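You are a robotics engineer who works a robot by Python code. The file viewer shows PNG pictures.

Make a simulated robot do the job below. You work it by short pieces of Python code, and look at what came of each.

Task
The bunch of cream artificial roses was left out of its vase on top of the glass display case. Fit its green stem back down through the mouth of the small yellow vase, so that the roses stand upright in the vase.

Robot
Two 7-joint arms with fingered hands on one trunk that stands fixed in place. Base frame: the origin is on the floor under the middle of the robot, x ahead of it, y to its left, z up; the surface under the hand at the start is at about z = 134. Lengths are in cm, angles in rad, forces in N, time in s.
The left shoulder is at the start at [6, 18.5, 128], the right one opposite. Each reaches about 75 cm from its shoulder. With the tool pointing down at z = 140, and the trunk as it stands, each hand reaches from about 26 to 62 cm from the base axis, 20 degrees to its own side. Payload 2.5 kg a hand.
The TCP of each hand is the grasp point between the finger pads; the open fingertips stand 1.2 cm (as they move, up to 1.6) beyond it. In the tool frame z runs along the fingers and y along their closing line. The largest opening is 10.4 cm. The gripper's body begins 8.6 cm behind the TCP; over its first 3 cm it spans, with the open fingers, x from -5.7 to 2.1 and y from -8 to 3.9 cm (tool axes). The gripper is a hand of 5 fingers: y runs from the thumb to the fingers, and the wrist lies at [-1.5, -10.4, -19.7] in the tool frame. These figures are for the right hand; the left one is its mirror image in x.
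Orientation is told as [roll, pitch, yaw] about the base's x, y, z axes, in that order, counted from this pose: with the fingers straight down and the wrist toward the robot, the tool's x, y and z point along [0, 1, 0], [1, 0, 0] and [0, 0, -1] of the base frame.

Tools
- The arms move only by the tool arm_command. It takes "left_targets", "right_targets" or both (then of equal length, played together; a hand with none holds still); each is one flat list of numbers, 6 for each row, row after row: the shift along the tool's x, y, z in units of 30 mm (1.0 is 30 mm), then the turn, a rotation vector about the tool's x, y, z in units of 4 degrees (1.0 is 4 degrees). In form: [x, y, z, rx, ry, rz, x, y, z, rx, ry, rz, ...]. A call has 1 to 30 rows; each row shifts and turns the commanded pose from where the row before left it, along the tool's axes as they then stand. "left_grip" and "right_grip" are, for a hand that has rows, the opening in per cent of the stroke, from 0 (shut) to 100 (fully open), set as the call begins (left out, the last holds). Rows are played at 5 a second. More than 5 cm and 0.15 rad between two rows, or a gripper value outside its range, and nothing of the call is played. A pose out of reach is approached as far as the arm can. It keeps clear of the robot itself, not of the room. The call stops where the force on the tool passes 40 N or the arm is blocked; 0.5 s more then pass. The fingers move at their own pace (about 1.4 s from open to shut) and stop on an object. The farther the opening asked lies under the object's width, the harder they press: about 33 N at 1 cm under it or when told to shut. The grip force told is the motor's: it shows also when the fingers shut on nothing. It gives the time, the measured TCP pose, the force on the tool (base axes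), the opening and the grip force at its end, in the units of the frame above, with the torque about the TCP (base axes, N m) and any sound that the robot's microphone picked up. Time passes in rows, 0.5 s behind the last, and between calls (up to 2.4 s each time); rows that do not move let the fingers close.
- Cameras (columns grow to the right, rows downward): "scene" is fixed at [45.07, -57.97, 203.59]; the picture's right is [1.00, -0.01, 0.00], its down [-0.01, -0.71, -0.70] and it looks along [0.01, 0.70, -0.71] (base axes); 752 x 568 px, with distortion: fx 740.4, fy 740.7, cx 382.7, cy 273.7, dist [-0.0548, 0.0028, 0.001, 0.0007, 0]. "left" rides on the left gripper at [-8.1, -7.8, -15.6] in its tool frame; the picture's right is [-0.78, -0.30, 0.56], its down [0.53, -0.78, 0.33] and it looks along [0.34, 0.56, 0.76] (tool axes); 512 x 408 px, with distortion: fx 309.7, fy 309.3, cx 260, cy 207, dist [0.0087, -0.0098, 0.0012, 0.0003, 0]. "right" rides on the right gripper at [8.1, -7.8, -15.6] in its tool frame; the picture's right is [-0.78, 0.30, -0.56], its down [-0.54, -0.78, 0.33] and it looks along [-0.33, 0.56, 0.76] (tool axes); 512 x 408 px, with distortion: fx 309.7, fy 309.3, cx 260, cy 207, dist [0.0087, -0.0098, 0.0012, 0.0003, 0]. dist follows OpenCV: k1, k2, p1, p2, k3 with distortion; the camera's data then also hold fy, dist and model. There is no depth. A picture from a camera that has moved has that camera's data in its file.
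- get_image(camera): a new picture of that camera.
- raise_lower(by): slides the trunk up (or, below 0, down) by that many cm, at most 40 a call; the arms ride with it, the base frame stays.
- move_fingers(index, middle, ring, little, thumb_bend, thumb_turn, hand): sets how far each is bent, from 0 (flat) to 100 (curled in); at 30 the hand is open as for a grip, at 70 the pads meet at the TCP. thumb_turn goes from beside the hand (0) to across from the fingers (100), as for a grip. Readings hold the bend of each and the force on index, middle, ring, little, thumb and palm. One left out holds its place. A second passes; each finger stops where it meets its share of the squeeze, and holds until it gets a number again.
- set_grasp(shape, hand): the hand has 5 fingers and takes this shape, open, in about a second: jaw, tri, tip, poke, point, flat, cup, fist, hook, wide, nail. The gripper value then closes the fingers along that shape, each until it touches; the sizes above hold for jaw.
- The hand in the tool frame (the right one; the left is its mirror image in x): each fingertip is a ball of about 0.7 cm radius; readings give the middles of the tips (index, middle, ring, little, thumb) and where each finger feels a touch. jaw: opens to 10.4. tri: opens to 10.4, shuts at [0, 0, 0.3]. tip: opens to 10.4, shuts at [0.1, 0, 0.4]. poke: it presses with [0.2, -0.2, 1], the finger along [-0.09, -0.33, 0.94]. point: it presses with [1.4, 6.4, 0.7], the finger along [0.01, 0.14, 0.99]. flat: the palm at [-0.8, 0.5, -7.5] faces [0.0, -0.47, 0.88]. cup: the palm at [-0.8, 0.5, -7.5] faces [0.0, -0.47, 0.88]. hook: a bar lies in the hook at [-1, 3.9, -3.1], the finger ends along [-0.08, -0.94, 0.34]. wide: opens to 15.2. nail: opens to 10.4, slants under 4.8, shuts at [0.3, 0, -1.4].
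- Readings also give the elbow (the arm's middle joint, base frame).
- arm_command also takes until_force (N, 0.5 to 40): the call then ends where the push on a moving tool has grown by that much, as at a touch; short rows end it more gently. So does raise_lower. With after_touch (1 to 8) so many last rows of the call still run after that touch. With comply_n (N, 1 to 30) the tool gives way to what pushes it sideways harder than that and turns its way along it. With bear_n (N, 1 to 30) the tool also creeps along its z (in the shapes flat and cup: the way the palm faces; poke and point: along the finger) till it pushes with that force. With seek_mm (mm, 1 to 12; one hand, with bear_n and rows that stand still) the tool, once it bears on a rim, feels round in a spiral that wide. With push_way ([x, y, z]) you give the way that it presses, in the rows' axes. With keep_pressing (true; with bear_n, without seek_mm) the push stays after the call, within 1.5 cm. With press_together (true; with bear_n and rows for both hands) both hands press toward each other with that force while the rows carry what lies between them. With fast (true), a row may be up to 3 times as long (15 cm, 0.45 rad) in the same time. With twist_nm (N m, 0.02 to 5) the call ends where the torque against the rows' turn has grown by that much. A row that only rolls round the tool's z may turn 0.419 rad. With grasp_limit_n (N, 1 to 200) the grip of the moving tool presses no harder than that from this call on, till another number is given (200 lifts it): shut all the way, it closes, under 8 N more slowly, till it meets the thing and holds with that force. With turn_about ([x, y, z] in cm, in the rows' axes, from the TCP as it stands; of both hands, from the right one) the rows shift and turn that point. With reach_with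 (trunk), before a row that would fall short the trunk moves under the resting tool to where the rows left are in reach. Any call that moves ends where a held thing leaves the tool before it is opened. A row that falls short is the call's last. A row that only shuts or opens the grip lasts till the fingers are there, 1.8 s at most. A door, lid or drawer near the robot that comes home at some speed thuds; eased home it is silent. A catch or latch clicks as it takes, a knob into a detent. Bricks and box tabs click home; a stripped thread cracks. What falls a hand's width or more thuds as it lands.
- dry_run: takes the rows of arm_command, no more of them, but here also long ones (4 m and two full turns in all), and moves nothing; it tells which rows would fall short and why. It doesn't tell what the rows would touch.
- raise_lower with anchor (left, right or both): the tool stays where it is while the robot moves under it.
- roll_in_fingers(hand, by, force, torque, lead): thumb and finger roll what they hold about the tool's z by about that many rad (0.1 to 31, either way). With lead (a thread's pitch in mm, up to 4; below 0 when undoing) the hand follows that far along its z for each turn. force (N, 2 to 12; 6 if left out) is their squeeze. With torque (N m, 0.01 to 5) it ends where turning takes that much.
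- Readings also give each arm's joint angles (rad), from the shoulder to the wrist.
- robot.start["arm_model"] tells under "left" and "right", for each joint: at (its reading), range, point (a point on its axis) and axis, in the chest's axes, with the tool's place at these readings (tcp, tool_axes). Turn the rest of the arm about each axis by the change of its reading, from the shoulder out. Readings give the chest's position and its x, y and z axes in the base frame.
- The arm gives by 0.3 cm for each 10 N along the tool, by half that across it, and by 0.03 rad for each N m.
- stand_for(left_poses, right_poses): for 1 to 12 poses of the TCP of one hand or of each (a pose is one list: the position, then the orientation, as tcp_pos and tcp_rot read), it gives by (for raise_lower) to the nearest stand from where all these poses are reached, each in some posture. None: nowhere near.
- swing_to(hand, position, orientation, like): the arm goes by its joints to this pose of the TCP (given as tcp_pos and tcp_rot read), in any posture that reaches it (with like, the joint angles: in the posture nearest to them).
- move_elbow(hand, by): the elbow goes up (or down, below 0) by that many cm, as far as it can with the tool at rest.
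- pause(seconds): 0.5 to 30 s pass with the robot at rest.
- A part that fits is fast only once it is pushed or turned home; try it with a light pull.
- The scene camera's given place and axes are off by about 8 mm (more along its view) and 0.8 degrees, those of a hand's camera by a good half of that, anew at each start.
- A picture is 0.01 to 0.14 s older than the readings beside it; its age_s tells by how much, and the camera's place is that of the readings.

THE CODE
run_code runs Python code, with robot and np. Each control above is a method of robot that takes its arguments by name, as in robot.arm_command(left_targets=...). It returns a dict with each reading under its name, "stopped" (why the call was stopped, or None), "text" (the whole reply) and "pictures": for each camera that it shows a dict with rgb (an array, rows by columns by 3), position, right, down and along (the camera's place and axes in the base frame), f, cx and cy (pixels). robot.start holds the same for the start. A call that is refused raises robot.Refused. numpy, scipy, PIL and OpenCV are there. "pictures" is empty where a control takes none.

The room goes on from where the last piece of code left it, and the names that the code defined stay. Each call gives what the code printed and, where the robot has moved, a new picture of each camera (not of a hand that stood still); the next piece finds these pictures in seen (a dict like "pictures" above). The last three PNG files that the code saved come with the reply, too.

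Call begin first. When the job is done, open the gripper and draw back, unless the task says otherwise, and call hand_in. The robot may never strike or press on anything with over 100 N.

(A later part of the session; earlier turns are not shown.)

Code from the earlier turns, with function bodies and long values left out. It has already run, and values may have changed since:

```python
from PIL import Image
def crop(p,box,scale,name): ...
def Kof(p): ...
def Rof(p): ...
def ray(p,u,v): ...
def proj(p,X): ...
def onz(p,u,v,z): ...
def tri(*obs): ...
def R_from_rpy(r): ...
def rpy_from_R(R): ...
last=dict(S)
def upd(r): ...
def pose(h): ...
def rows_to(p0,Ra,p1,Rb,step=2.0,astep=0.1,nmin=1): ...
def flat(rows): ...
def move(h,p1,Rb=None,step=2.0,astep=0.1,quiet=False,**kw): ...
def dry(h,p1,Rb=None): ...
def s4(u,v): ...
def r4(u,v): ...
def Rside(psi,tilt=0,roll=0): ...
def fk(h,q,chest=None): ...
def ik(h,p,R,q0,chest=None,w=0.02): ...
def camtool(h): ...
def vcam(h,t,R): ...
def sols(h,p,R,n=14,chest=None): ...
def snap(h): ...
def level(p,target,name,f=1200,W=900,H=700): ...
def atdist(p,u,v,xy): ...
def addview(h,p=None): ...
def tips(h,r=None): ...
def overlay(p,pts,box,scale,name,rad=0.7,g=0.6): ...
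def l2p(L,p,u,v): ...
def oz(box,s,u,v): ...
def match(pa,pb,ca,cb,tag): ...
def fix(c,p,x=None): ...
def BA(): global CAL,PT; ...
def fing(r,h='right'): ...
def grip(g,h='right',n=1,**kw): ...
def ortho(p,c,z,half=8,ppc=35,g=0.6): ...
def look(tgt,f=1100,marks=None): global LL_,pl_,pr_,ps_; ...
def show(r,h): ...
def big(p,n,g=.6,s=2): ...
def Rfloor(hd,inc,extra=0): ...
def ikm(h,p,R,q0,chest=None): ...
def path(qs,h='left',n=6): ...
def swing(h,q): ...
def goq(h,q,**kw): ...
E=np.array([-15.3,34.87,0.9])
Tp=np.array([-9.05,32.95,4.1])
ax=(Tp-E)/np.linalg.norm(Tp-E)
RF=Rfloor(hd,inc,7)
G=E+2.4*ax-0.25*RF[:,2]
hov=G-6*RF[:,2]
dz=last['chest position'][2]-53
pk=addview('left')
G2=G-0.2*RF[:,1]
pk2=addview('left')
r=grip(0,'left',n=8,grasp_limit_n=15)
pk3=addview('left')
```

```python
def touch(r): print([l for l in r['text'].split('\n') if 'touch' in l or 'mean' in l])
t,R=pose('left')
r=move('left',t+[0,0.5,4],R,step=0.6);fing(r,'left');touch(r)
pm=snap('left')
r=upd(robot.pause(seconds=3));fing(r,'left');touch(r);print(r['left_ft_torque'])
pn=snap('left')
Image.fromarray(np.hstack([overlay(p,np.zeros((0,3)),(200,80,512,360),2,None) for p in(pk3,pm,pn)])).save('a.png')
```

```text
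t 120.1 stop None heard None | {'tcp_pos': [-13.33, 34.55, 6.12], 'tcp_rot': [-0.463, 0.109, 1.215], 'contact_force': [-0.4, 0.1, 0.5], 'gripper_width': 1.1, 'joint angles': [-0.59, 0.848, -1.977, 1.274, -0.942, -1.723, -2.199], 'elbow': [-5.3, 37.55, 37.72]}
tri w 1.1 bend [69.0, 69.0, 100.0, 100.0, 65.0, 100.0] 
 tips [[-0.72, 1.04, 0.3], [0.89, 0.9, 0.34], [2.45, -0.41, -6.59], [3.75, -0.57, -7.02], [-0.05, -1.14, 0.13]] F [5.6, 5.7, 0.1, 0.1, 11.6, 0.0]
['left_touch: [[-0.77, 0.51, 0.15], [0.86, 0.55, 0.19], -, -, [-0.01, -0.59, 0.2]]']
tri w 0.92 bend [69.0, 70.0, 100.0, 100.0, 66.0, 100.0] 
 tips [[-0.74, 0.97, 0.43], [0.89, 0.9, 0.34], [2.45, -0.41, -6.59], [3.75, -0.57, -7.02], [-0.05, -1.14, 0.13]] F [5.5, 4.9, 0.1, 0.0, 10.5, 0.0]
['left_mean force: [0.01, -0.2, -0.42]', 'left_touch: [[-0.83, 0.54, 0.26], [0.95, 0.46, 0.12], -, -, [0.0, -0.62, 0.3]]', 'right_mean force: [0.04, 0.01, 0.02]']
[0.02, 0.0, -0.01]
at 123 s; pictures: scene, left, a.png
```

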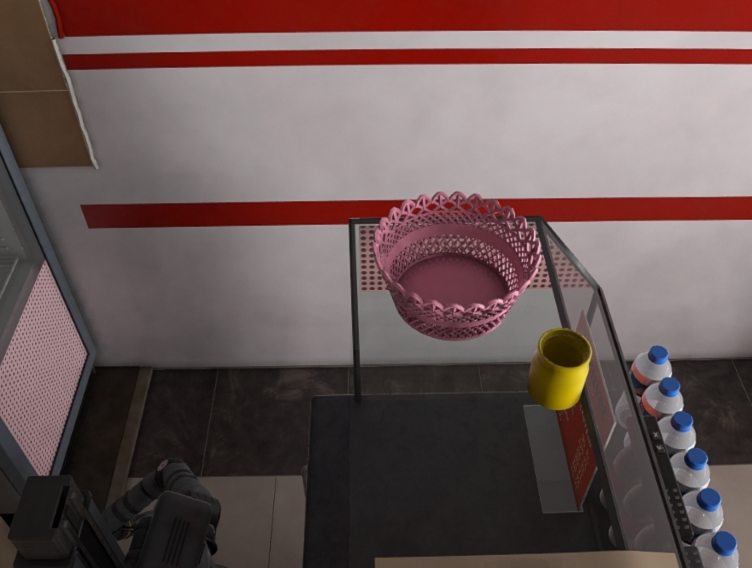

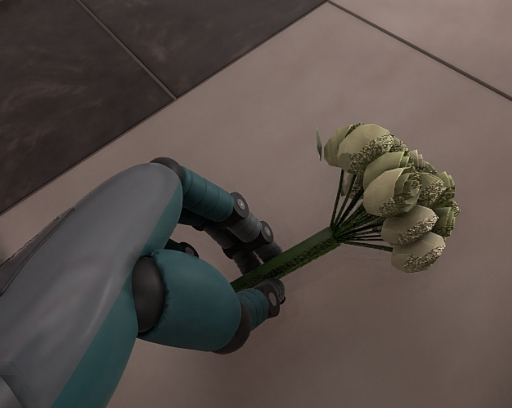

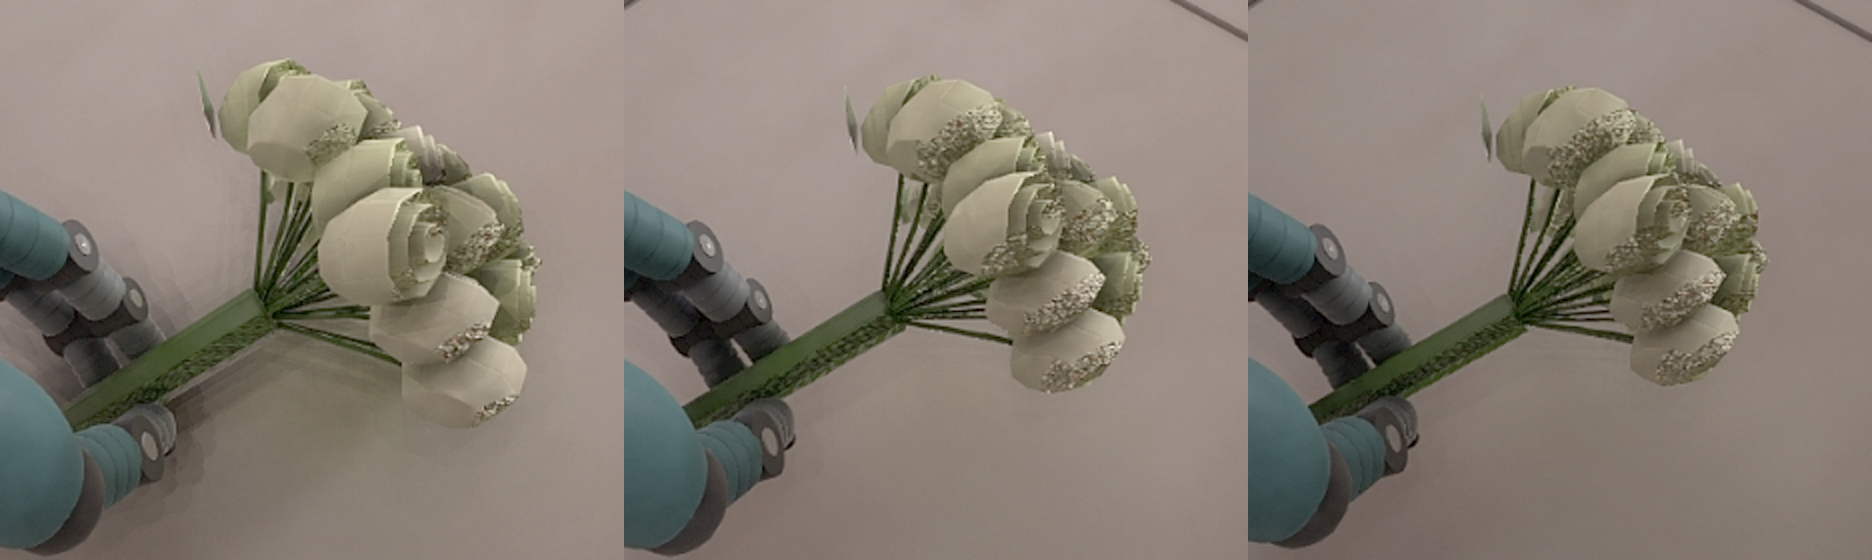

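```python
r=grip(0,'left',n=4,grasp_limit_n=6);fing(r,'left');touch(r);print(r['left_gripper_force'])
po=snap('left')
r=upd(robot.pause(seconds=2));fing(r,'left');touch(r)
pp=snap('left')
Image.fromarray(np.hstack([overlay(p,np.zeros((0,3)),(200,80,512,360),2,None) for p in(pn,po,pp)])).save('a.png')
```

```text
tri w 0.8 bend [69.0, 69.0, 100.0, 100.0, 66.0, 100.0] 
 tips [[-0.74, 0.97, 0.43], [0.85, 0.88, 0.39], [2.45, -0.41, -6.59], [3.75, -0.57, -7.02], [0.0, -1.23, 0.3]] F [2.5, 1.9, 0.0, 0.1, 4.4, 0.0]
['left_mean force: [0.0, 0.05, -0.19]', 'left_touch: [[-0.78, 0.41, 0.32], [0.87, 0.44, 0.32], -, -, [0.02, -0.74, 0.31]]', 'right_mean force: [0.07, 0.02, -0.26]']
6.5
tri w 0.79 bend [68.0, 69.0, 100.0, 100.0, 66.0, 100.0] 
 tips [[-0.92, 0.94, 0.43], [0.9, 0.93, 0.27], [2.45, -0.41, -6.59], [3.75, -0.57, -7.02], [-0.1, -1.18, 0.27]] F [2.5, 1.7, 0.0, 0.0, 4.5, 0.1]
['left_mean force: [0.05, -0.03, -0.2]', 'left_touch: [[-0.92, 0.37, 0.26], [0.9, 0.36, 0.33], -, -, [-0.07, -0.7, 0.28]]', 'right_mean force: [-0.07, -0.07, 0.06]']
at 126 s; pictures: scene, a.png
```

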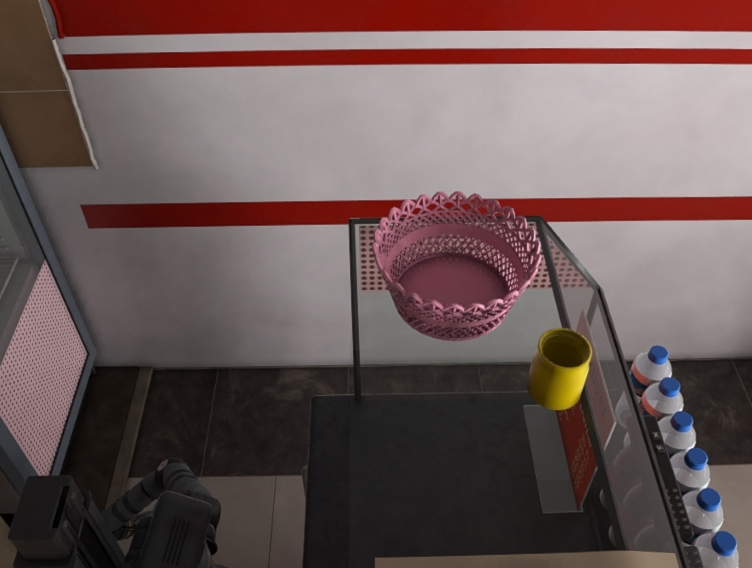

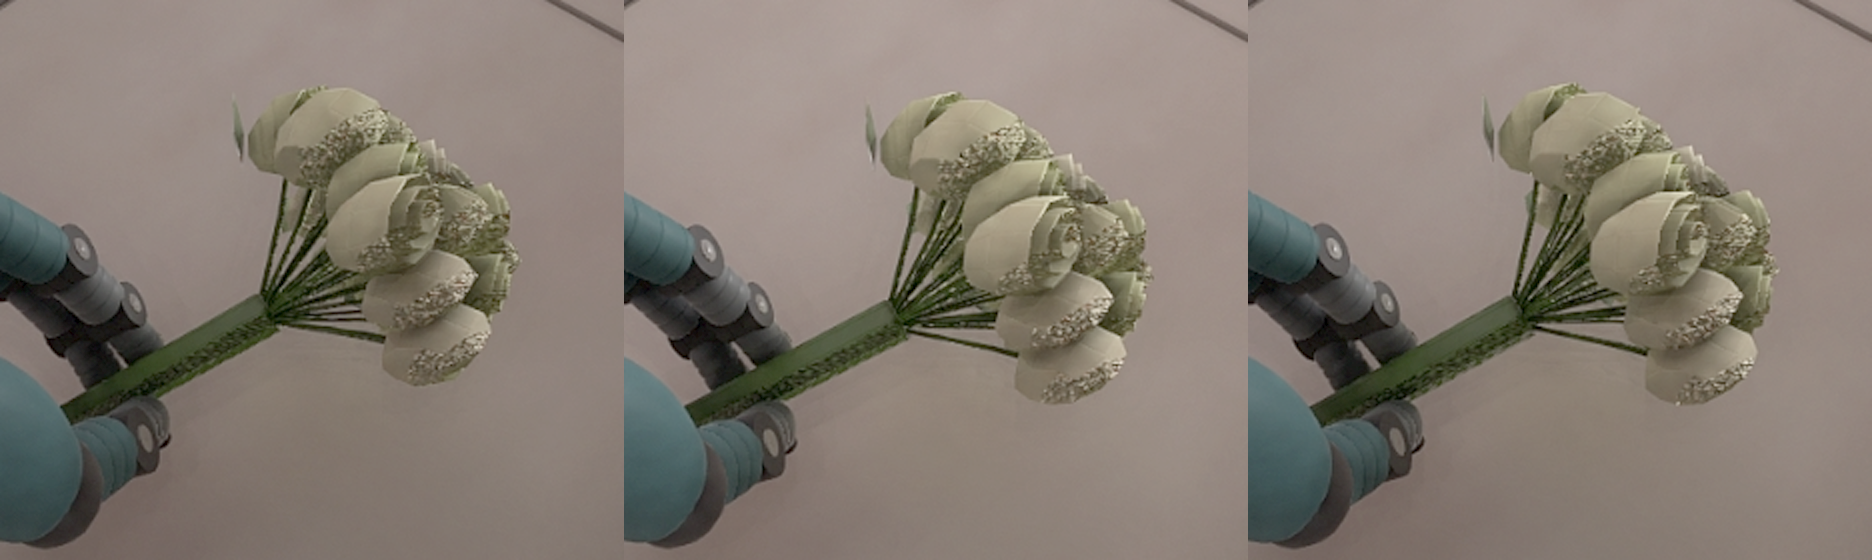

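```python
r=grip(0,'left',n=4,grasp_limit_n=3.5);fing(r,'left');touch(r);print(r['left_gripper_force'])
pq=snap('left')
r=upd(robot.pause(seconds=5));fing(r,'left');touch(r)
pr2=snap('left')
Image.fromarray(np.hstack([overlay(p,np.zeros((0,3)),(200,80,512,360),2,None) for p in(pp,pq,pr2)])).save('a.png')
```

```text
tri w 0.57 bend [68.0, 69.0, 100.0, 100.0, 67.0, 100.0] 
 tips [[-0.86, 0.95, 0.34], [0.87, 0.96, 0.35], [2.49, -0.54, -6.31], [3.64, -0.67, -6.77], [-0.07, -1.33, 0.32]] F [2.0, 1.2, 0.0, 0.0, 3.2, 0.0]
['left_mean force: [0.15, -0.08, -0.26]', 'left_touch: [[-0.89, 0.4, 0.25], [0.87, 0.44, 0.38], -, -, [-0.1, -0.78, 0.32]]', 'right_mean force: [-0.09, -0.08, 0.01]']
3.1
tri w 0.88 bend [69.0, 69.0, 100.0, 100.0, 65.0, 100.0] 
 tips [[-0.93, 0.92, 0.34], [0.87, 0.96, 0.35], [2.49, -0.52, -6.15], [3.73, -0.72, -6.8], [-0.13, -1.38, 0.17]] F [1.5, 1.2, 0.0, 0.0, 2.8, 0.0]
['left_mean force: [0.07, 0.13, -0.41]', 'left_touch: [[-0.9, 0.52, 0.33], [0.73, 0.4, 0.16], -, -, [-0.15, -0.76, 0.19]]', 'right_mean force: [0.0, -0.01, -0.1]']
at 132 s; pictures: scene, a.png
```

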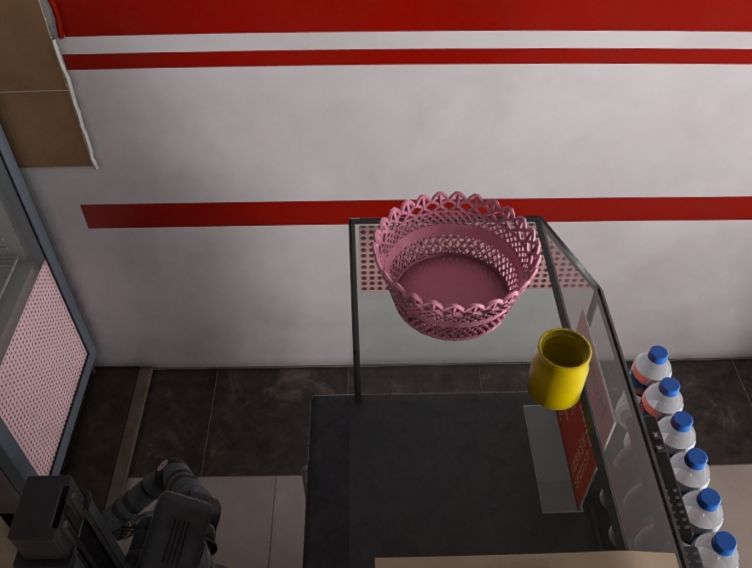

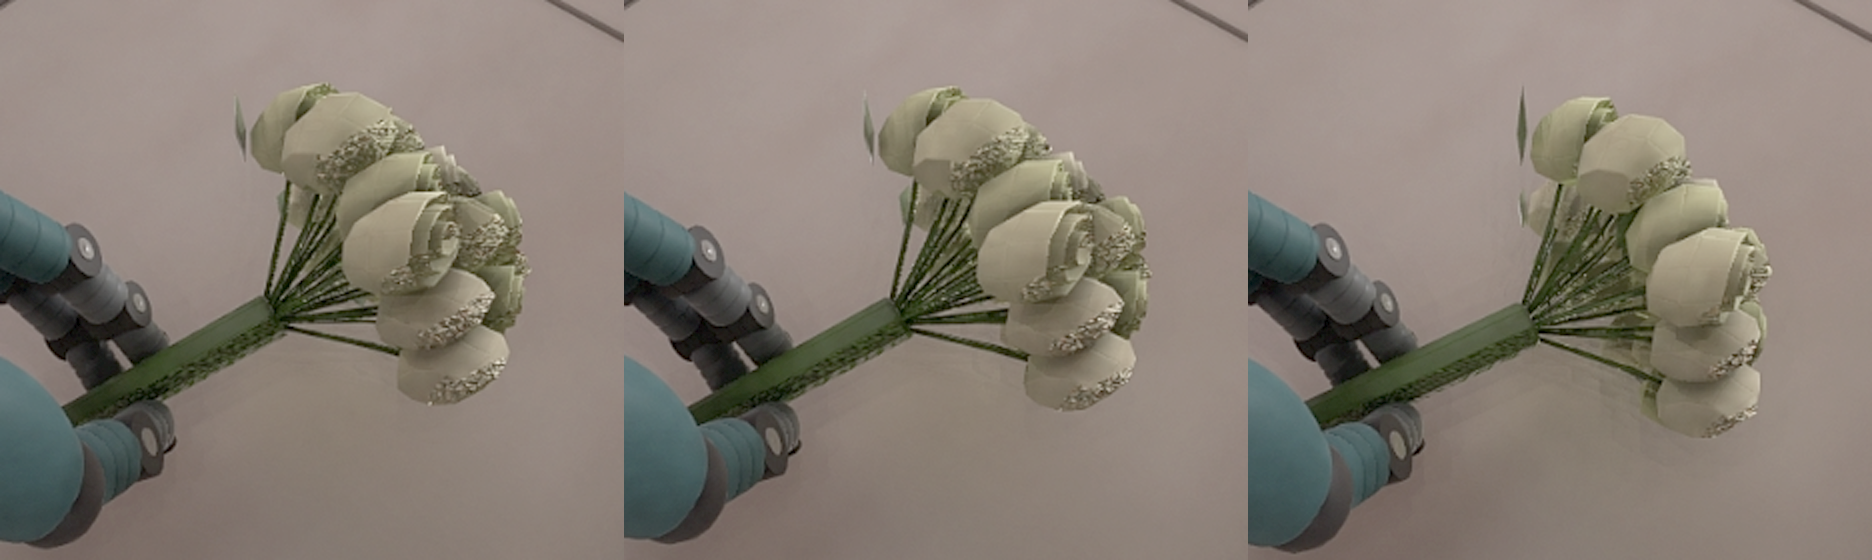

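```python
r=grip(0,'left',n=3,grasp_limit_n=7);fing(r,'left');touch(r)
def intool(h,p,uv,y0=-0.15):
    t,R=pose(h);o,d=ray(fix(h,p),*uv);o=R.T@(o-t);d=R.T@d;return (o+d*(y0-o[1])/d[1]).round(2)
for nm,p,uv in [('first',pk3,oz((200,80),2,262,305)),('15N',pn,oz((200,80),2,268,308)),('6N',pp,oz((200,80),2,274,311)),('3.5N',pr2,oz((200,80),2,1531-1248,321))]:
    pz=dict(p);pz.update({k:pr2[k] for k in('position','right','down','along')});print(nm,intool('left',pz,uv))
ps=snap('left');overlay(ps,np.zeros((0,3)),(200,80,512,360),3,'a.png')
```

```text
tri w 0.71 bend [70.0, 70.0, 100.0, 100.0, 66.0, 100.0] 
 tips [[-0.9, 0.85, 0.37], [0.92, 0.82, 0.29], [2.52, -0.41, -6.45], [3.76, -0.58, -7.04], [-0.06, -1.29, 0.31]] F [2.9, 2.6, 0.0, 0.0, 5.6, 0.1]
['left_mean force: [0.26, 0.02, -0.04]', 'left_touch: [[-0.92, 0.41, 0.22], [0.83, 0.39, 0.25], -, -, [0.02, -0.79, 0.21]]', 'right_mean force: [0.03, -0.46, -0.05]']
first [-5.08 -0.15 -1.2 ]
15N [-5.1  -0.15 -0.86]
6N [-5.12 -0.15 -0.51]
3.5N [-5.02 -0.15  0.35]
at 133 s; pictures: scene, a.png
```

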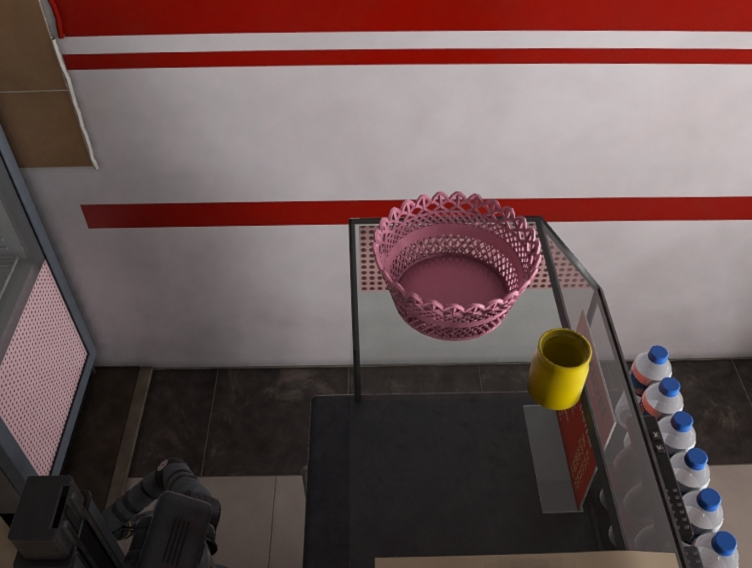

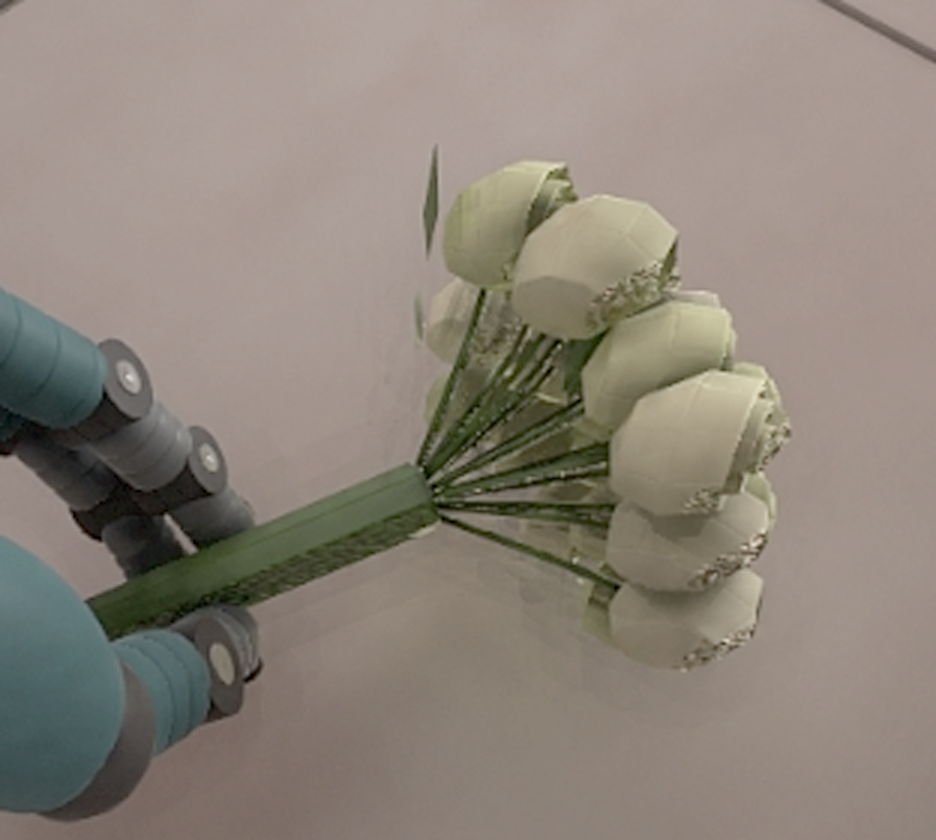

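```python
H=last['chest position'][2]
WP=[([-9,40,H-40],Rfloor(-17,45,4)),([3,44,H-36],Rfloor(-17,70,0)),([18,46,H-30],Rfloor(-17,95,0)),([28,46,H-22],Rfloor(-17,108,0))]
def chain(h,WP,step=2.5,astep=0.1):
    p0,Ra=pose(h);rows=[]
    for p,R in WP:
        rows+=rows_to(p0,Ra,np.array(p,float),R,step,astep);p0,Ra=np.array(p,float),R
    return rows
rows=chain('left',WP);print(len(rows));print(robot.dry_run(left_targets=flat(rows))['text'])
q=np.array(last['left_joint angles'])
for p,R in WP:
    q,e=ik('left',np.array(p),R,q);print(q.round(2),round(e,2),fk('left',q)[2][[3,5]].round().tolist())
```

```text
24
every row is in reach
left fingertips at the last pose, as now bent (base frame): [[28.5, 47.0, 32.0], [28.9, 46.9, 30.3], [22.9, 47.4, 26.7], [22.7, 47.3, 25.4], [28.1, 44.9, 31.1]]
[-0.65  0.97 -1.96  1.24 -1.06 -1.96 -1.9 ] 0.0 [[-5.0, 40.0, 40.0], [-26.0, 36.0, 27.0]]
[-0.58  1.13 -1.69  1.31 -1.2  -2.01 -1.71] 0.0 [[-2.0, 42.0, 42.0], [-18.0, 40.0, 23.0]]
[-0.32  1.3  -1.51  1.48 -1.28 -1.94 -1.6 ] 0.0 [[3.0, 44.0, 45.0], [-4.0, 42.0, 20.0]]
[-0.14  1.48 -1.35  1.72 -1.27 -1.82 -1.63] 0.0 [[5.0, 45.0, 49.0], [7.0, 41.0, 24.0]]
at 133 s; pictures: scene
```

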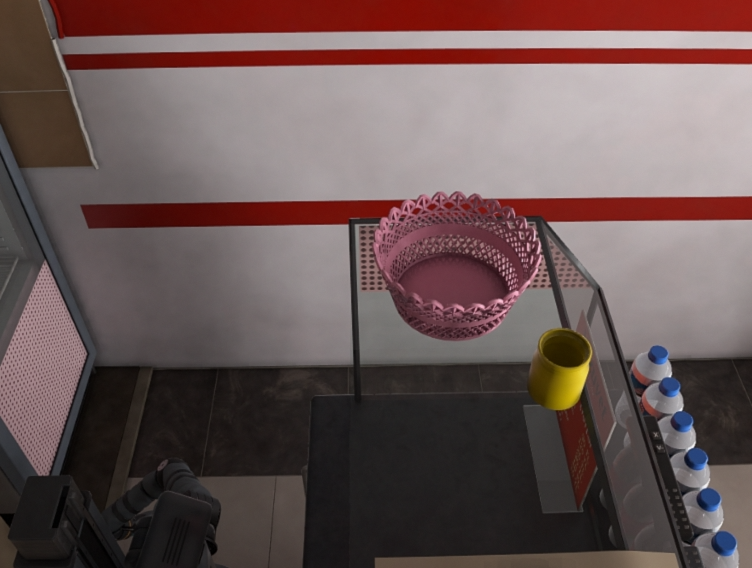

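```python
WP=[([-6,41,H-40],Rfloor(-17,45,4)),([7,44,H-36],Rfloor(-17,70,0)),([21,46,H-30],Rfloor(-17,95,0)),([31,46,H-21],Rfloor(-17,108,0))]
rows=chain('left',WP,step=2.2);d=robot.dry_run(left_targets=flat(rows))['text'];print(len(rows),d[:60])
if 'every row' in d:
    r=upd(robot.arm_command(left_targets=flat(rows),grasp_limit_n=8));show(r,'left');fing(r,'left');touch(r)
    pt=snap('left');overlay(pt,np.zeros((0,3)),(200,80,512,360),3,'a.png')
```

```text
27 every row is in reach
left fingertips at the last pose, as n
t 139.0 stop None heard None | {'tcp_pos': [31.1, 46.35, 32.01], 'tcp_rot': [-1.882, 0.007, 1.279], 'contact_force': [-0.3, -0.5, -0.1], 'gripper_width': 0.65, 'joint angles': [-0.056, 1.515, -1.346, 1.742, -1.243, -1.733, -1.651], 'elbow': [6.31, 45.38, 49.19]}
tri w 0.65 bend [70.0, 70.0, 100.0, 100.0, 67.0, 100.0] 
 tips [[-0.9, 0.85, 0.37], [0.92, 0.82, 0.29], [2.52, -0.41, -6.45], [3.76, -0.58, -7.04], [0.04, -1.23, 0.35]] F [3.9, 3.0, 0.1, 0.0, 7.0, 0.0]
['left_touch: [[-0.92, 0.4, 0.34], [0.88, 0.27, 0.22], -, -, [-0.03, -0.76, 0.22]]']
at 139 s; pictures: scene, left, a.png
```

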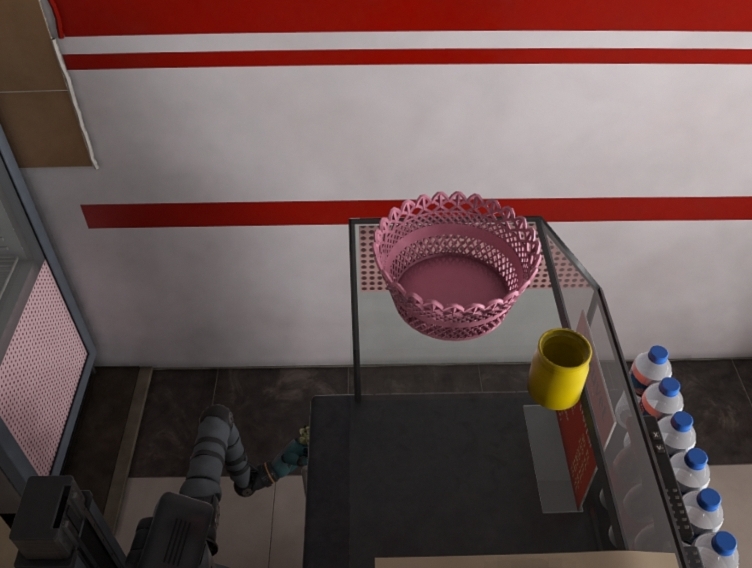

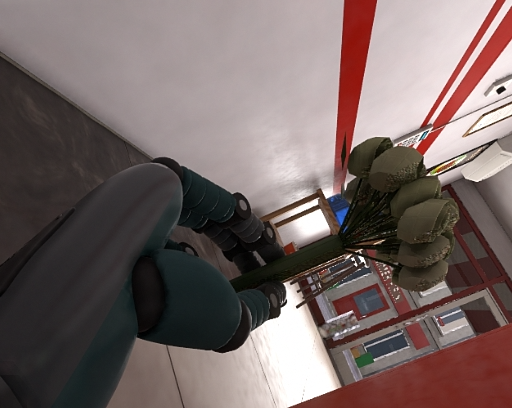

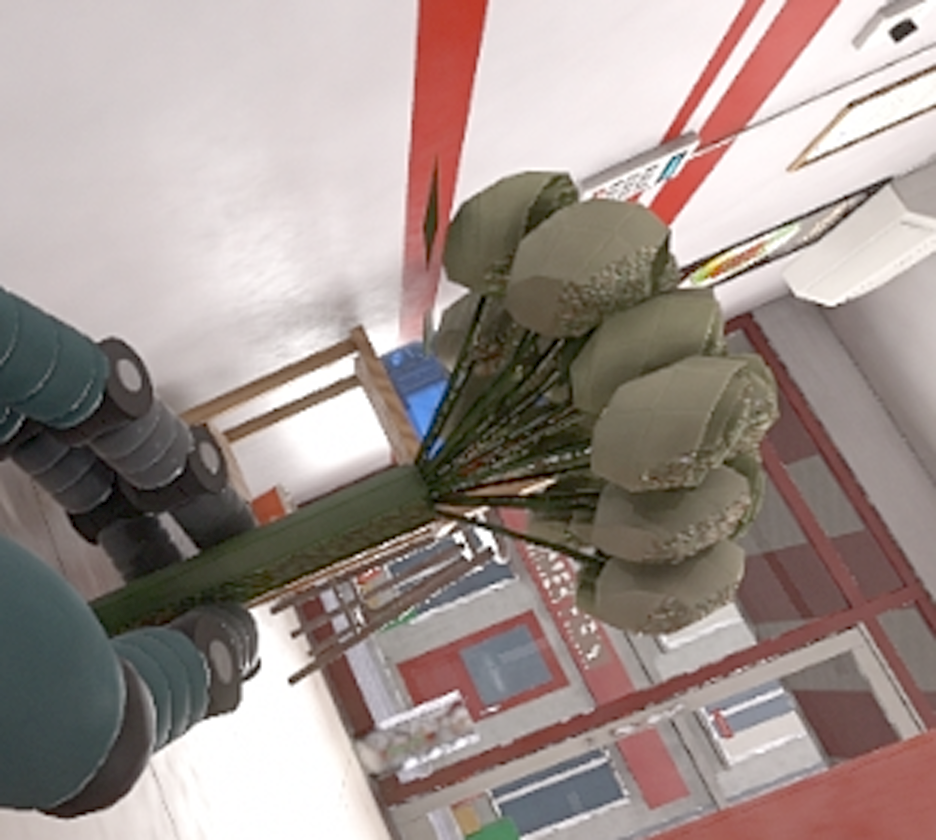

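```python
r=grip(0,'left',n=2,grasp_limit_n=4);fing(r,'left')
r=upd(robot.raise_lower(by=37));show(r,'left');fing(r,'left')
pu=snap('left')
if not r['stopped'] and r['left_finger forces'][4]>1:
    r=upd(robot.raise_lower(by=38.5));show(r,'left');fing(r,'left');print(r['chest position'],r['trunk travel left (down, up)'])
pv=snap('left');sv=snap('scene')
Image.fromarray(np.hstack([overlay(p,np.zeros((0,3)),(200,80,512,360),2,None) for p in(pt,pu,pv)])).save('a.png')
c=proj(fix('scene',sv),pose('left')[0])[0].astype(int);overlay(fix('scene',sv),tips('left'),(c[0]-90,c[1]-80,c[0]+70,c[1]+50),6,'b.png')
```

```text
tri w 0.6 bend [69.0, 69.0, 100.0, 100.0, 67.0, 100.0] 
 tips [[-0.9, 0.85, 0.37], [0.86, 0.87, 0.41], [2.52, -0.41, -6.45], [3.76, -0.58, -7.04], [-0.07, -1.24, 0.32]] F [2.8, 1.7, 0.1, 0.0, 4.4, 0.0]
t 145.0 stop None heard None | {'tcp_pos': [31.1, 46.3, 68.7], 'tcp_rot': [-1.881, 0.005, 1.275], 'contact_force': [0.2, -0.3, -0.3], 'gripper_width': 0.52, 'joint angles': [-0.065, 1.513, -1.337, 1.738, -1.244, -1.731, -1.651], 'elbow': [6.34, 45.27, 86.31]}
tri w 0.52 bend [69.0, 69.0, 100.0, 100.0, 67.0, 100.0] 
 tips [[-0.9, 0.85, 0.37], [0.86, 0.87, 0.41], [2.57, -0.49, -6.27], [3.71, -0.72, -6.84], [-0.07, -1.24, 0.32]] F [1.8, 1.7, 0.0, 0.0, 3.3, 0.0]
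t 150.3 stop None heard None | {'tcp_pos': [31.14, 46.33, 107.37], 'tcp_rot': [-1.882, 0.005, 1.275], 'contact_force': [-0.6, 0.0, -0.1], 'gripper_width': 0.52, 'joint angles': [-0.051, 1.511, -1.354, 1.738, -1.244, -1.735, -1.651], 'elbow': [6.65, 45.25, 124.77]}
tri w 0.52 bend [68.0, 69.0, 100.0, 100.0, 67.0, 100.0] 
 tips [[-0.93, 0.82, 0.48], [0.86, 0.87, 0.41], [2.57, -0.49, -6.27], [3.71, -0.72, -6.84], [-0.11, -1.3, 0.34]] F [1.8, 1.6, 0.0, 0.0, 3.3, 0.0]
[0.12, 0.07, 128.55] [-84.0, 1.0]
at 150 s; pictures: scene, right, left, a.png, b.png
```

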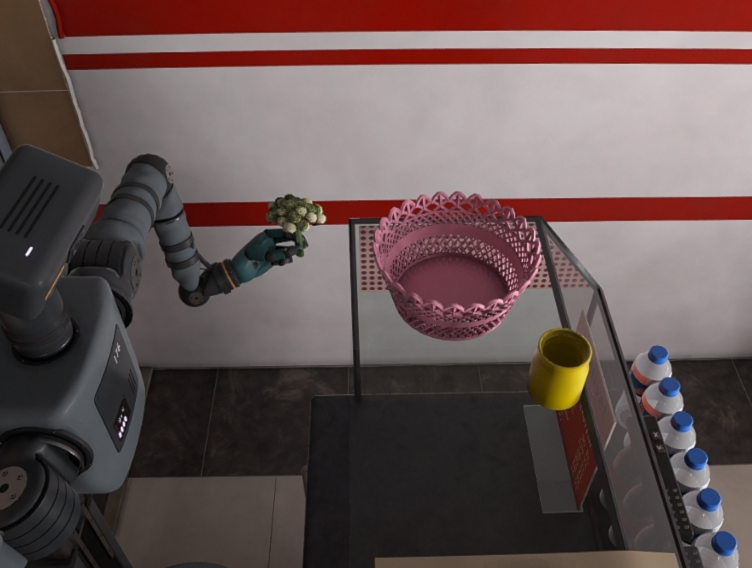

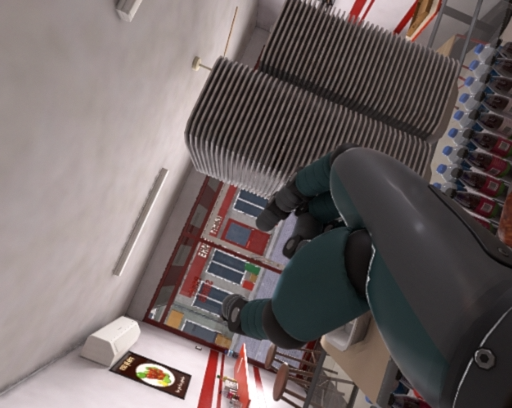

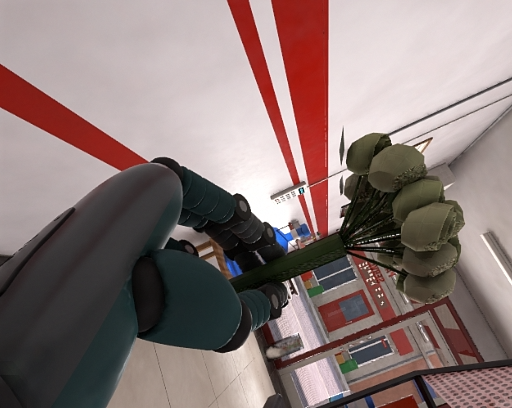

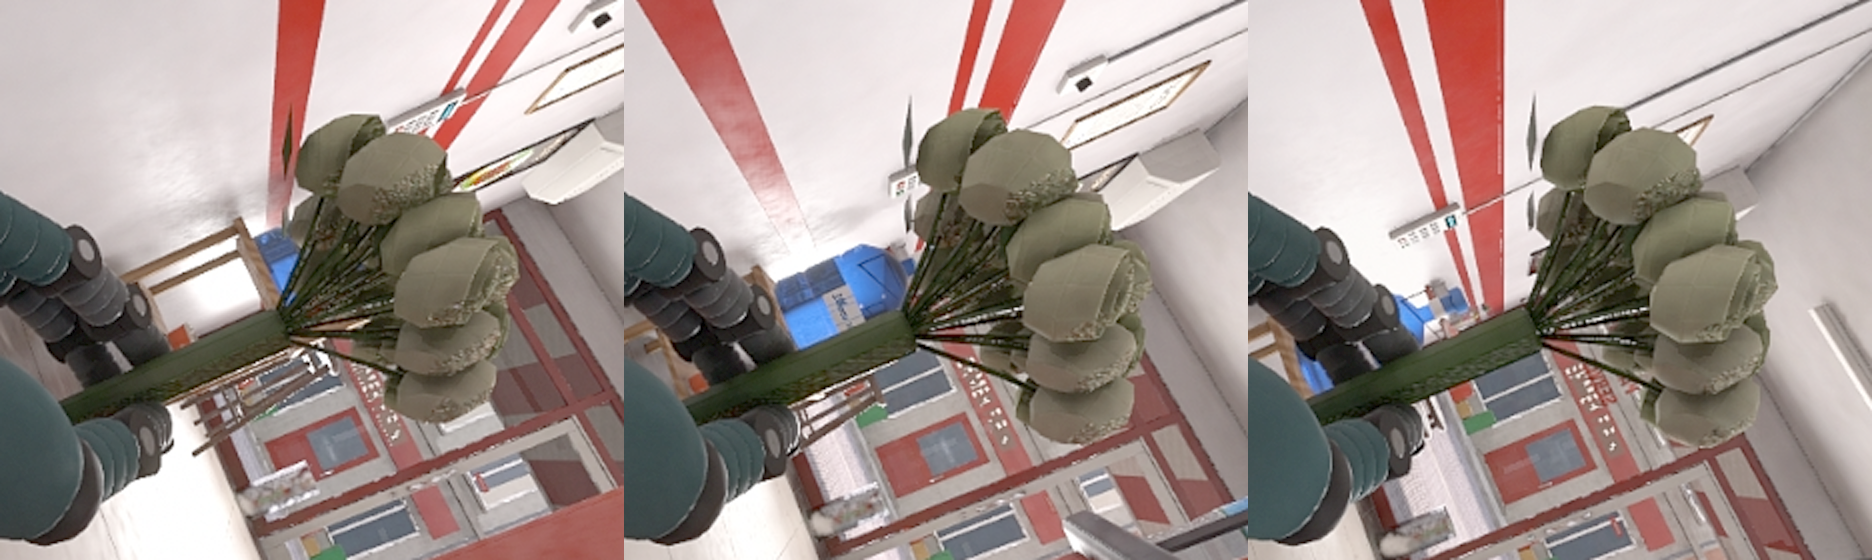

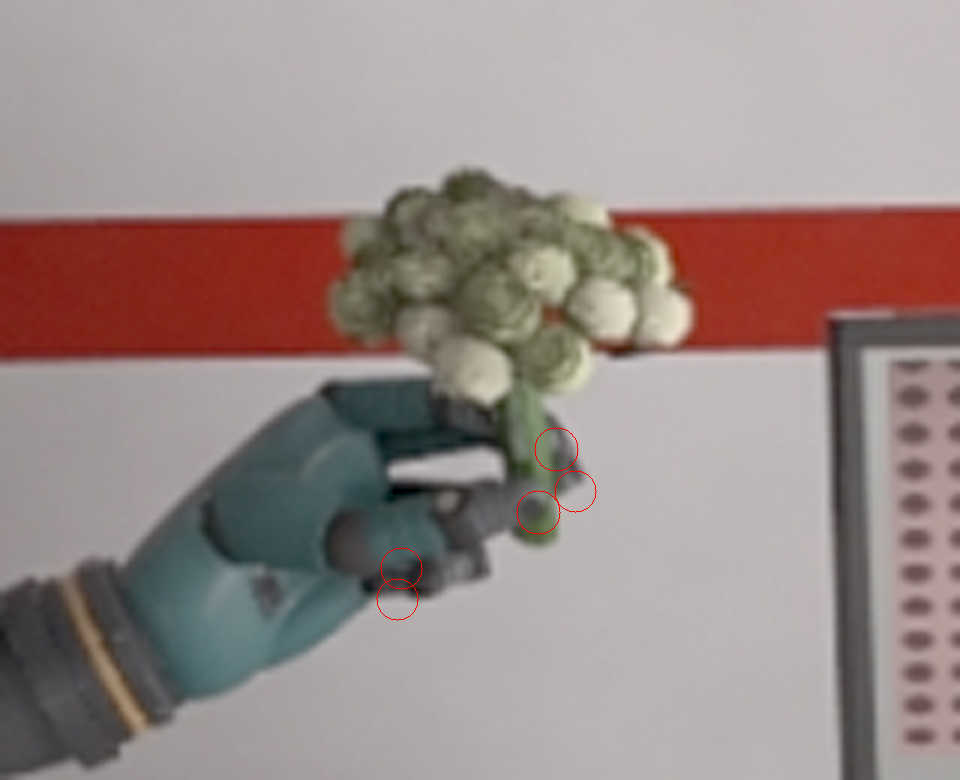

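```python
WP=[([35,43,125],Rfloor(-22,106)),([37,34,146],Rfloor(-30,106)),([38,15,152],Rfloor(-38,106)),([41,-2,151],Rfloor(-42,106)),([49,-13,148],Rfloor(-42,106))]
rows=chain('left',WP,step=4);d=robot.dry_run(left_targets=flat(rows))['text'];print(len(rows),d)
q=np.array(last['left_joint angles'])
for p,R in WP:
    q,e=ik('left',np.array(p,float),R,q);print(q.round(2),round(e,2),fk('left',q)[2][[3,5]].round().tolist())
r=dry('right',[40,-30,152],Rside(65,2,0))
```

```text
25 left hand would fall short: row 13, 14, 15, 16, 17, 18, 19, 20, 21 (row 13: joint 2, 4 at its end (1 is at the shoulder); short by 4.2 cm and 0.017 rad; another posture of the arm reaches the last pose; with reach_with the robot looks for a place from which the rows are in reach)
left fingertips at the last pose, as now bent (base frame): [[49.7, -12.4, 149.0], [50.1, -12.7, 147.3], [44.7, -9.8, 143.9], [44.4, -9.8, 142.6], [48.3, -14.1, 148.2]]
[ 0.06  2.17 -1.24  2.29 -1.1  -1.53 -1.63] 0.0 [[6.0, 42.0, 142.0], [14.0, 40.0, 118.0]]
[ 0.82  2.57 -0.73  2.46 -0.49 -0.53 -1.82] 0.0 [[-9.0, 34.0, 144.0], [16.0, 34.0, 139.0]]
[ 0.5   2.57  0.3   2.51  0.64 -0.79 -2.36] 0.07 [[-4.0, 33.0, 150.0], [17.0, 18.0, 145.0]]
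[-0.76  2.57  1.57  2.3   0.59 -1.54 -2.88] 2.4 [[22.0, 32.0, 146.0], [21.0, 6.0, 144.0]]
[-1.09  2.57  1.57  2.08  0.27 -1.11 -3.  ] 10.32 [[27.0, 32.0, 140.0], [30.0, 6.0, 141.0]]
every row is in reach
right fingertips at the last pose, as now bent (base frame): [[42.9, -31.2, 152.3], [37.6, -34.3, 151.5], [36.9, -35.1, 149.9], [36.6, -35.6, 148.9], [37.3, -28.6, 152.2]]
at 150 s; pictures: scene
```

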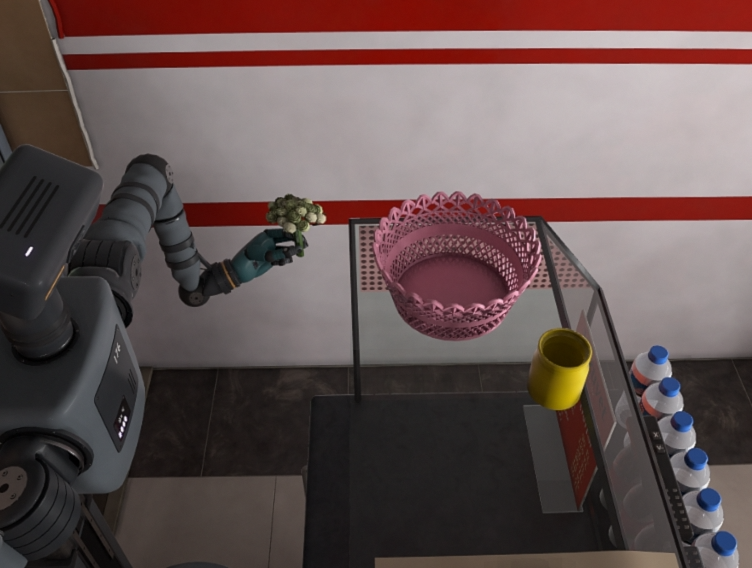

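```python
WP=[([49,44,118],Rfloor(-35,106)),([52,41,148],Rfloor(-50,106)),([48,22,160],Rfloor(-60,106)),([46,0,159],Rfloor(-56,106)),([48,-12,154],Rfloor(-48,106)),([49,-13,148],Rfloor(-45,106))]
rows=chain('left',WP,step=4.8,astep=.14);print(len(rows));d=robot.dry_run(left_targets=flat(rows[:30]))['text'];print(d)
q=np.array(last['left_joint angles'])
for p,R in WP:
    q,e,m=ikm('left',np.array(p,float),R,q);print(q.round(2),round(e,2),fk('left',q)[2][[3,5]].round().tolist())
```

```text
27
left hand would fall short: row 23, 24, 25, 26, 27 (row 23: joint 2 at its end (1 is at the shoulder); short by 2.3 cm and 0.017 rad; another posture of the arm reaches the last pose; with reach_with the robot looks for a place from which the rows are in reach)
left fingertips at the last pose, as now bent (base frame): [[49.8, -12.5, 149.0], [50.1, -12.8, 147.3], [44.9, -9.6, 143.9], [44.6, -9.6, 142.6], [48.3, -14.1, 148.3]]
[ 0.34  1.55 -1.    1.61 -1.47 -0.89 -1.53] 0.0 [[8.0, 46.0, 127.0], [28.0, 46.0, 111.0]]
[ 0.07  1.97 -0.07  1.47 -2.24 -0.37 -0.29] 0.0 [[7.0, 44.0, 139.0], [32.0, 48.0, 141.0]]
[ 0.1   2.26  0.29  1.73 -2.33 -0.06  0.14] 0.0 [[6.0, 39.0, 146.0], [30.0, 33.0, 153.0]]
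[-0.67  2.49  1.5   1.94 -2.45  1.01  0.1 ] 0.0 [[20.0, 33.0, 146.0], [27.0, 10.0, 152.0]]
[-0.92  2.57  1.57  2.   -2.69  1.    0.12] 8.64 [[25.0, 32.0, 143.0], [29.0, 7.0, 147.0]]
[-1.09  2.57  1.57  2.07 -2.86  1.07  0.14] 9.67 [[27.0, 32.0, 140.0], [30.0, 6.0, 141.0]]
at 150 s; pictures: scene
```

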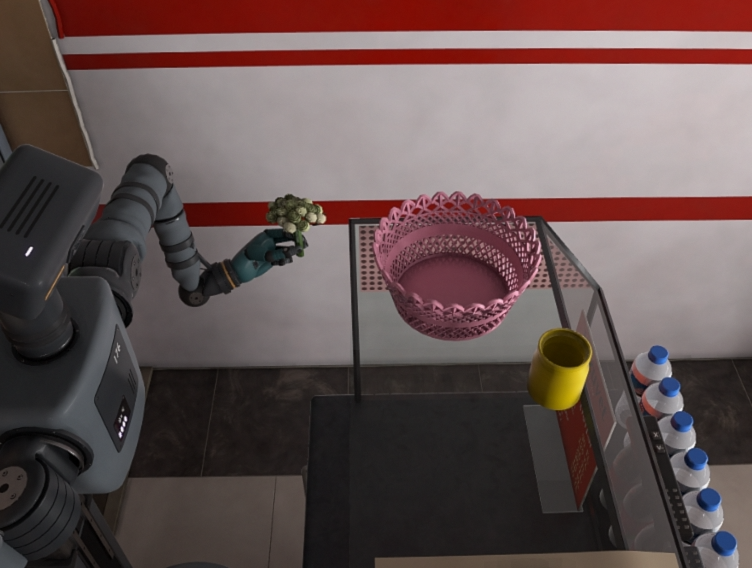

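```python
o=sols('left',[49,-13,148],Rfloor(-45,106),14)
r=move('left',*WP[0],step=2.5);fing(r,'left')
r=upd(robot.move_elbow(hand='left',by=-14));show(r,'left')
rows=chain('left',WP[1:],step=4.8,astep=.14);print(len(rows));d=robot.dry_run(left_targets=flat(rows[:30]))['text'];print(d)
```

```text
[ 1.14 -0.4  -0.71  1.75 -0.59 -1.39  2.3 ] margin 0.0 [[29.0, 7.0, 120.0], [28.0, -7.0, 141.0]]
[ 1.14 -0.4  -0.71  1.75 -0.59 -1.39  2.3 ] margin 0.0 [[29.0, 7.0, 120.0], [28.0, -7.0, 141.0]]
[ 1.2  -0.34 -0.76  1.75 -0.53 -1.44  2.38] margin 0.06 [[30.0, 8.0, 121.0], [28.0, -7.0, 141.0]]
[ 1.21 -0.33 -0.77  1.75 -0.52 -1.44  2.39] margin 0.07 [[30.0, 9.0, 121.0], [28.0, -7.0, 141.0]]
[ 1.69 -0.01 -1.21  1.75 -0.06 -1.62  2.96] margin 0.04 [[32.0, 16.0, 133.0], [28.0, -7.0, 141.0]]
[ 2.06  0.06 -1.56  1.75  0.27 -1.57 -2.93] margin 0.08 [[30.0, 18.0, 141.0], [28.0, -7.0, 141.0]]
[ 2.27  0.04 -1.76  1.75 -2.71  1.5   0.43] margin 0.16 [[27.0, 18.0, 146.0], [28.0, -7.0, 141.0]]
[ 2.57 -0.06 -2.04  1.75  0.65 -1.33 -2.43] margin 0.34 [[21.0, 15.0, 151.0], [28.0, -7.0, 141.0]]
[ 2.97 -0.36 -2.4   1.75  0.89 -0.96 -2.02] margin 0.0 [[11.0, 8.0, 153.0], [28.0, -7.0, 141.0]]
t 153.2 stop None heard None | {'tcp_pos': [49.05, 43.84, 118.11], 'tcp_rot': [-1.846, -0.004, 0.959], 'contact_force': [0.6, -0.8, -0.8], 'gripper_width': 0.47, 'joint angles': [0.284, 1.566, -0.953, 1.623, -1.463, -0.897, -1.531], 'elbow': [7.5, 45.65, 127.04]}
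tri w 0.47 bend [68.0, 69.0, 100.0, 100.0, 67.0, 100.0] 
 tips [[-0.93, 0.82, 0.48], [0.79, 0.85, 0.39], [2.57, -0.49, -6.27], [3.71, -0.72, -6.84], [-0.11, -1.3, 0.34]] F [1.8, 1.6, 0.1, 0.1, 3.3, 0.0]
t 155.8 stop None heard None | {'tcp_pos': [48.91, 43.8, 118.17], 'tcp_rot': [-1.849, -0.005, 0.959], 'contact_force': [0.8, -0.1, -0.8], 'gripper_width': 0.57, 'joint angles': [0.892, 1.635, -1.477, 1.695, -1.436, -0.817, -1.55], 'elbow': [6.18, 45.47, 125.62]}
22
left hand would fall short: row 18, 19, 20, 21, 22 (row 18: joint 2 at its end (1 is at the shoulder); short by 3.0 cm and 0.035 rad; another posture of the arm reaches the last pose; with reach_with the robot looks for a place from which the rows are in reach)
left fingertips at the last pose, as now bent (base frame): [[50.0, -12.1, 149.1], [50.3, -12.5, 147.3], [45.1, -9.3, 144.0], [44.8, -9.3, 142.7], [48.5, -13.8, 148.3]]
at 156 s; pictures: scene, left
```

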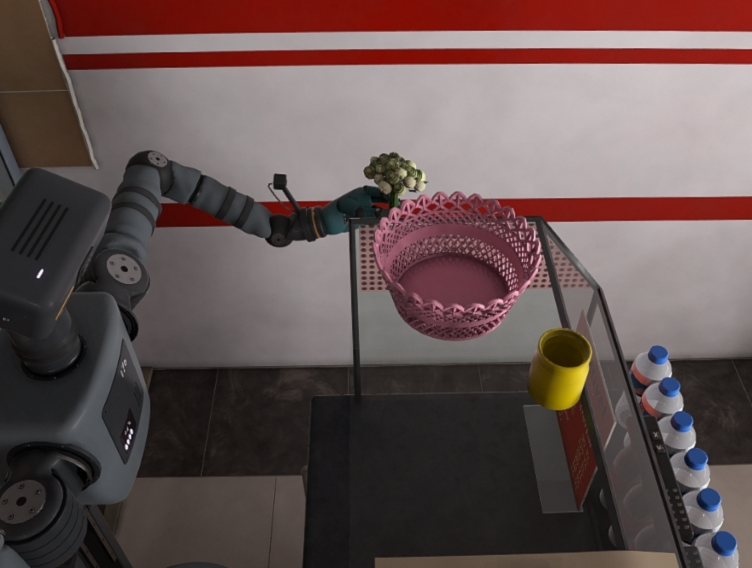

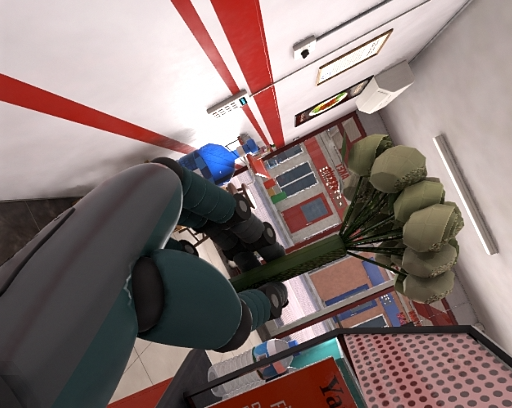

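```python
print(last['chest position'],last['trunk travel left (down, up)'])
r=upd(robot.raise_lower(by=float(128.6-last['chest position'][2])));show(r,'left')
def dchain(h,WP):
    rows=chain(h,WP,step=8,astep=.3);d=robot.dry_run(**{h+'_targets':flat(rows)})['text'].split('\n')[0];return len(rows),d[:150]
for hdn in (-55,-70,-85):
  for mid in ([60,40,135],[62,38,150]):
    WP=[(mid,Rfloor(-40,106)),([56,25,162],Rfloor(-55,106)),([50,0,160],Rfloor(hdn,106)),([47,-17,155],Rfloor(hdn,106)),([47,-18,149],Rfloor(hdn,106))]
    print(hdn,mid,dchain('left',WP))
o=sols('left',[47,-18,149],Rfloor(-75,106),14)
```

```text
[0.07, 0.19, 125.48] [-84.0, 1.0]
t 156.9 stop None heard None | {'tcp_pos': [48.89, 44.01, 121.18], 'tcp_rot': [-1.847, -0.004, 0.96], 'contact_force': [0.4, 0.4, -0.6], 'gripper_width': 0.57, 'joint angles': [0.878, 1.635, -1.466, 1.695, -1.436, -0.819, -1.548], 'elbow': [6.26, 45.57, 128.37]}
-55 [60, 40, 135] (15, 'left hand would fall short: row 12, 13, 14, 15 (row 12: joint 2 at its end (1 is at the shoulder); short by 5.4 cm and 0.0 rad; another posture of the')
-55 [62, 38, 150] (16, 'left hand would fall short: row 13, 14, 15, 16 (row 13: joint 2 at its end (1 is at the shoulder); short by 5.5 cm and 0.0 rad; another posture of the')
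-70 [60, 40, 135] (15, 'every row is in reach')
-70 [62, 38, 150] (16, 'every row is in reach')
-85 [60, 40, 135] (15, 'every row is in reach')
-85 [62, 38, 150] (16, 'every row is in reach')
[ 1.1  -0.4  -0.49  1.76  0.01 -1.08  2.01] margin 0.0 [[28.0, 7.0, 119.0], [32.0, -3.0, 142.0]]
[ 1.1  -0.4  -0.49  1.76  0.01 -1.08  2.01] margin 0.0 [[28.0, 7.0, 119.0], [32.0, -3.0, 142.0]]
[ 1.1  -0.4  -0.49  1.76  0.01 -1.08  2.01] margin 0.0 [[28.0, 7.0, 119.0], [32.0, -3.0, 142.0]]
[ 1.1  -0.4  -0.49  1.76  0.01 -1.08  2.01] margin 0.0 [[28.0, 7.0, 119.0], [32.0, -3.0, 142.0]]
[ 1.1  -0.4  -0.49  1.76  0.01 -1.08  2.01] margin 0.0 [[28.0, 7.0, 119.0], [32.0, -3.0, 142.0]]
at 157 s; pictures: scene, right, left
```

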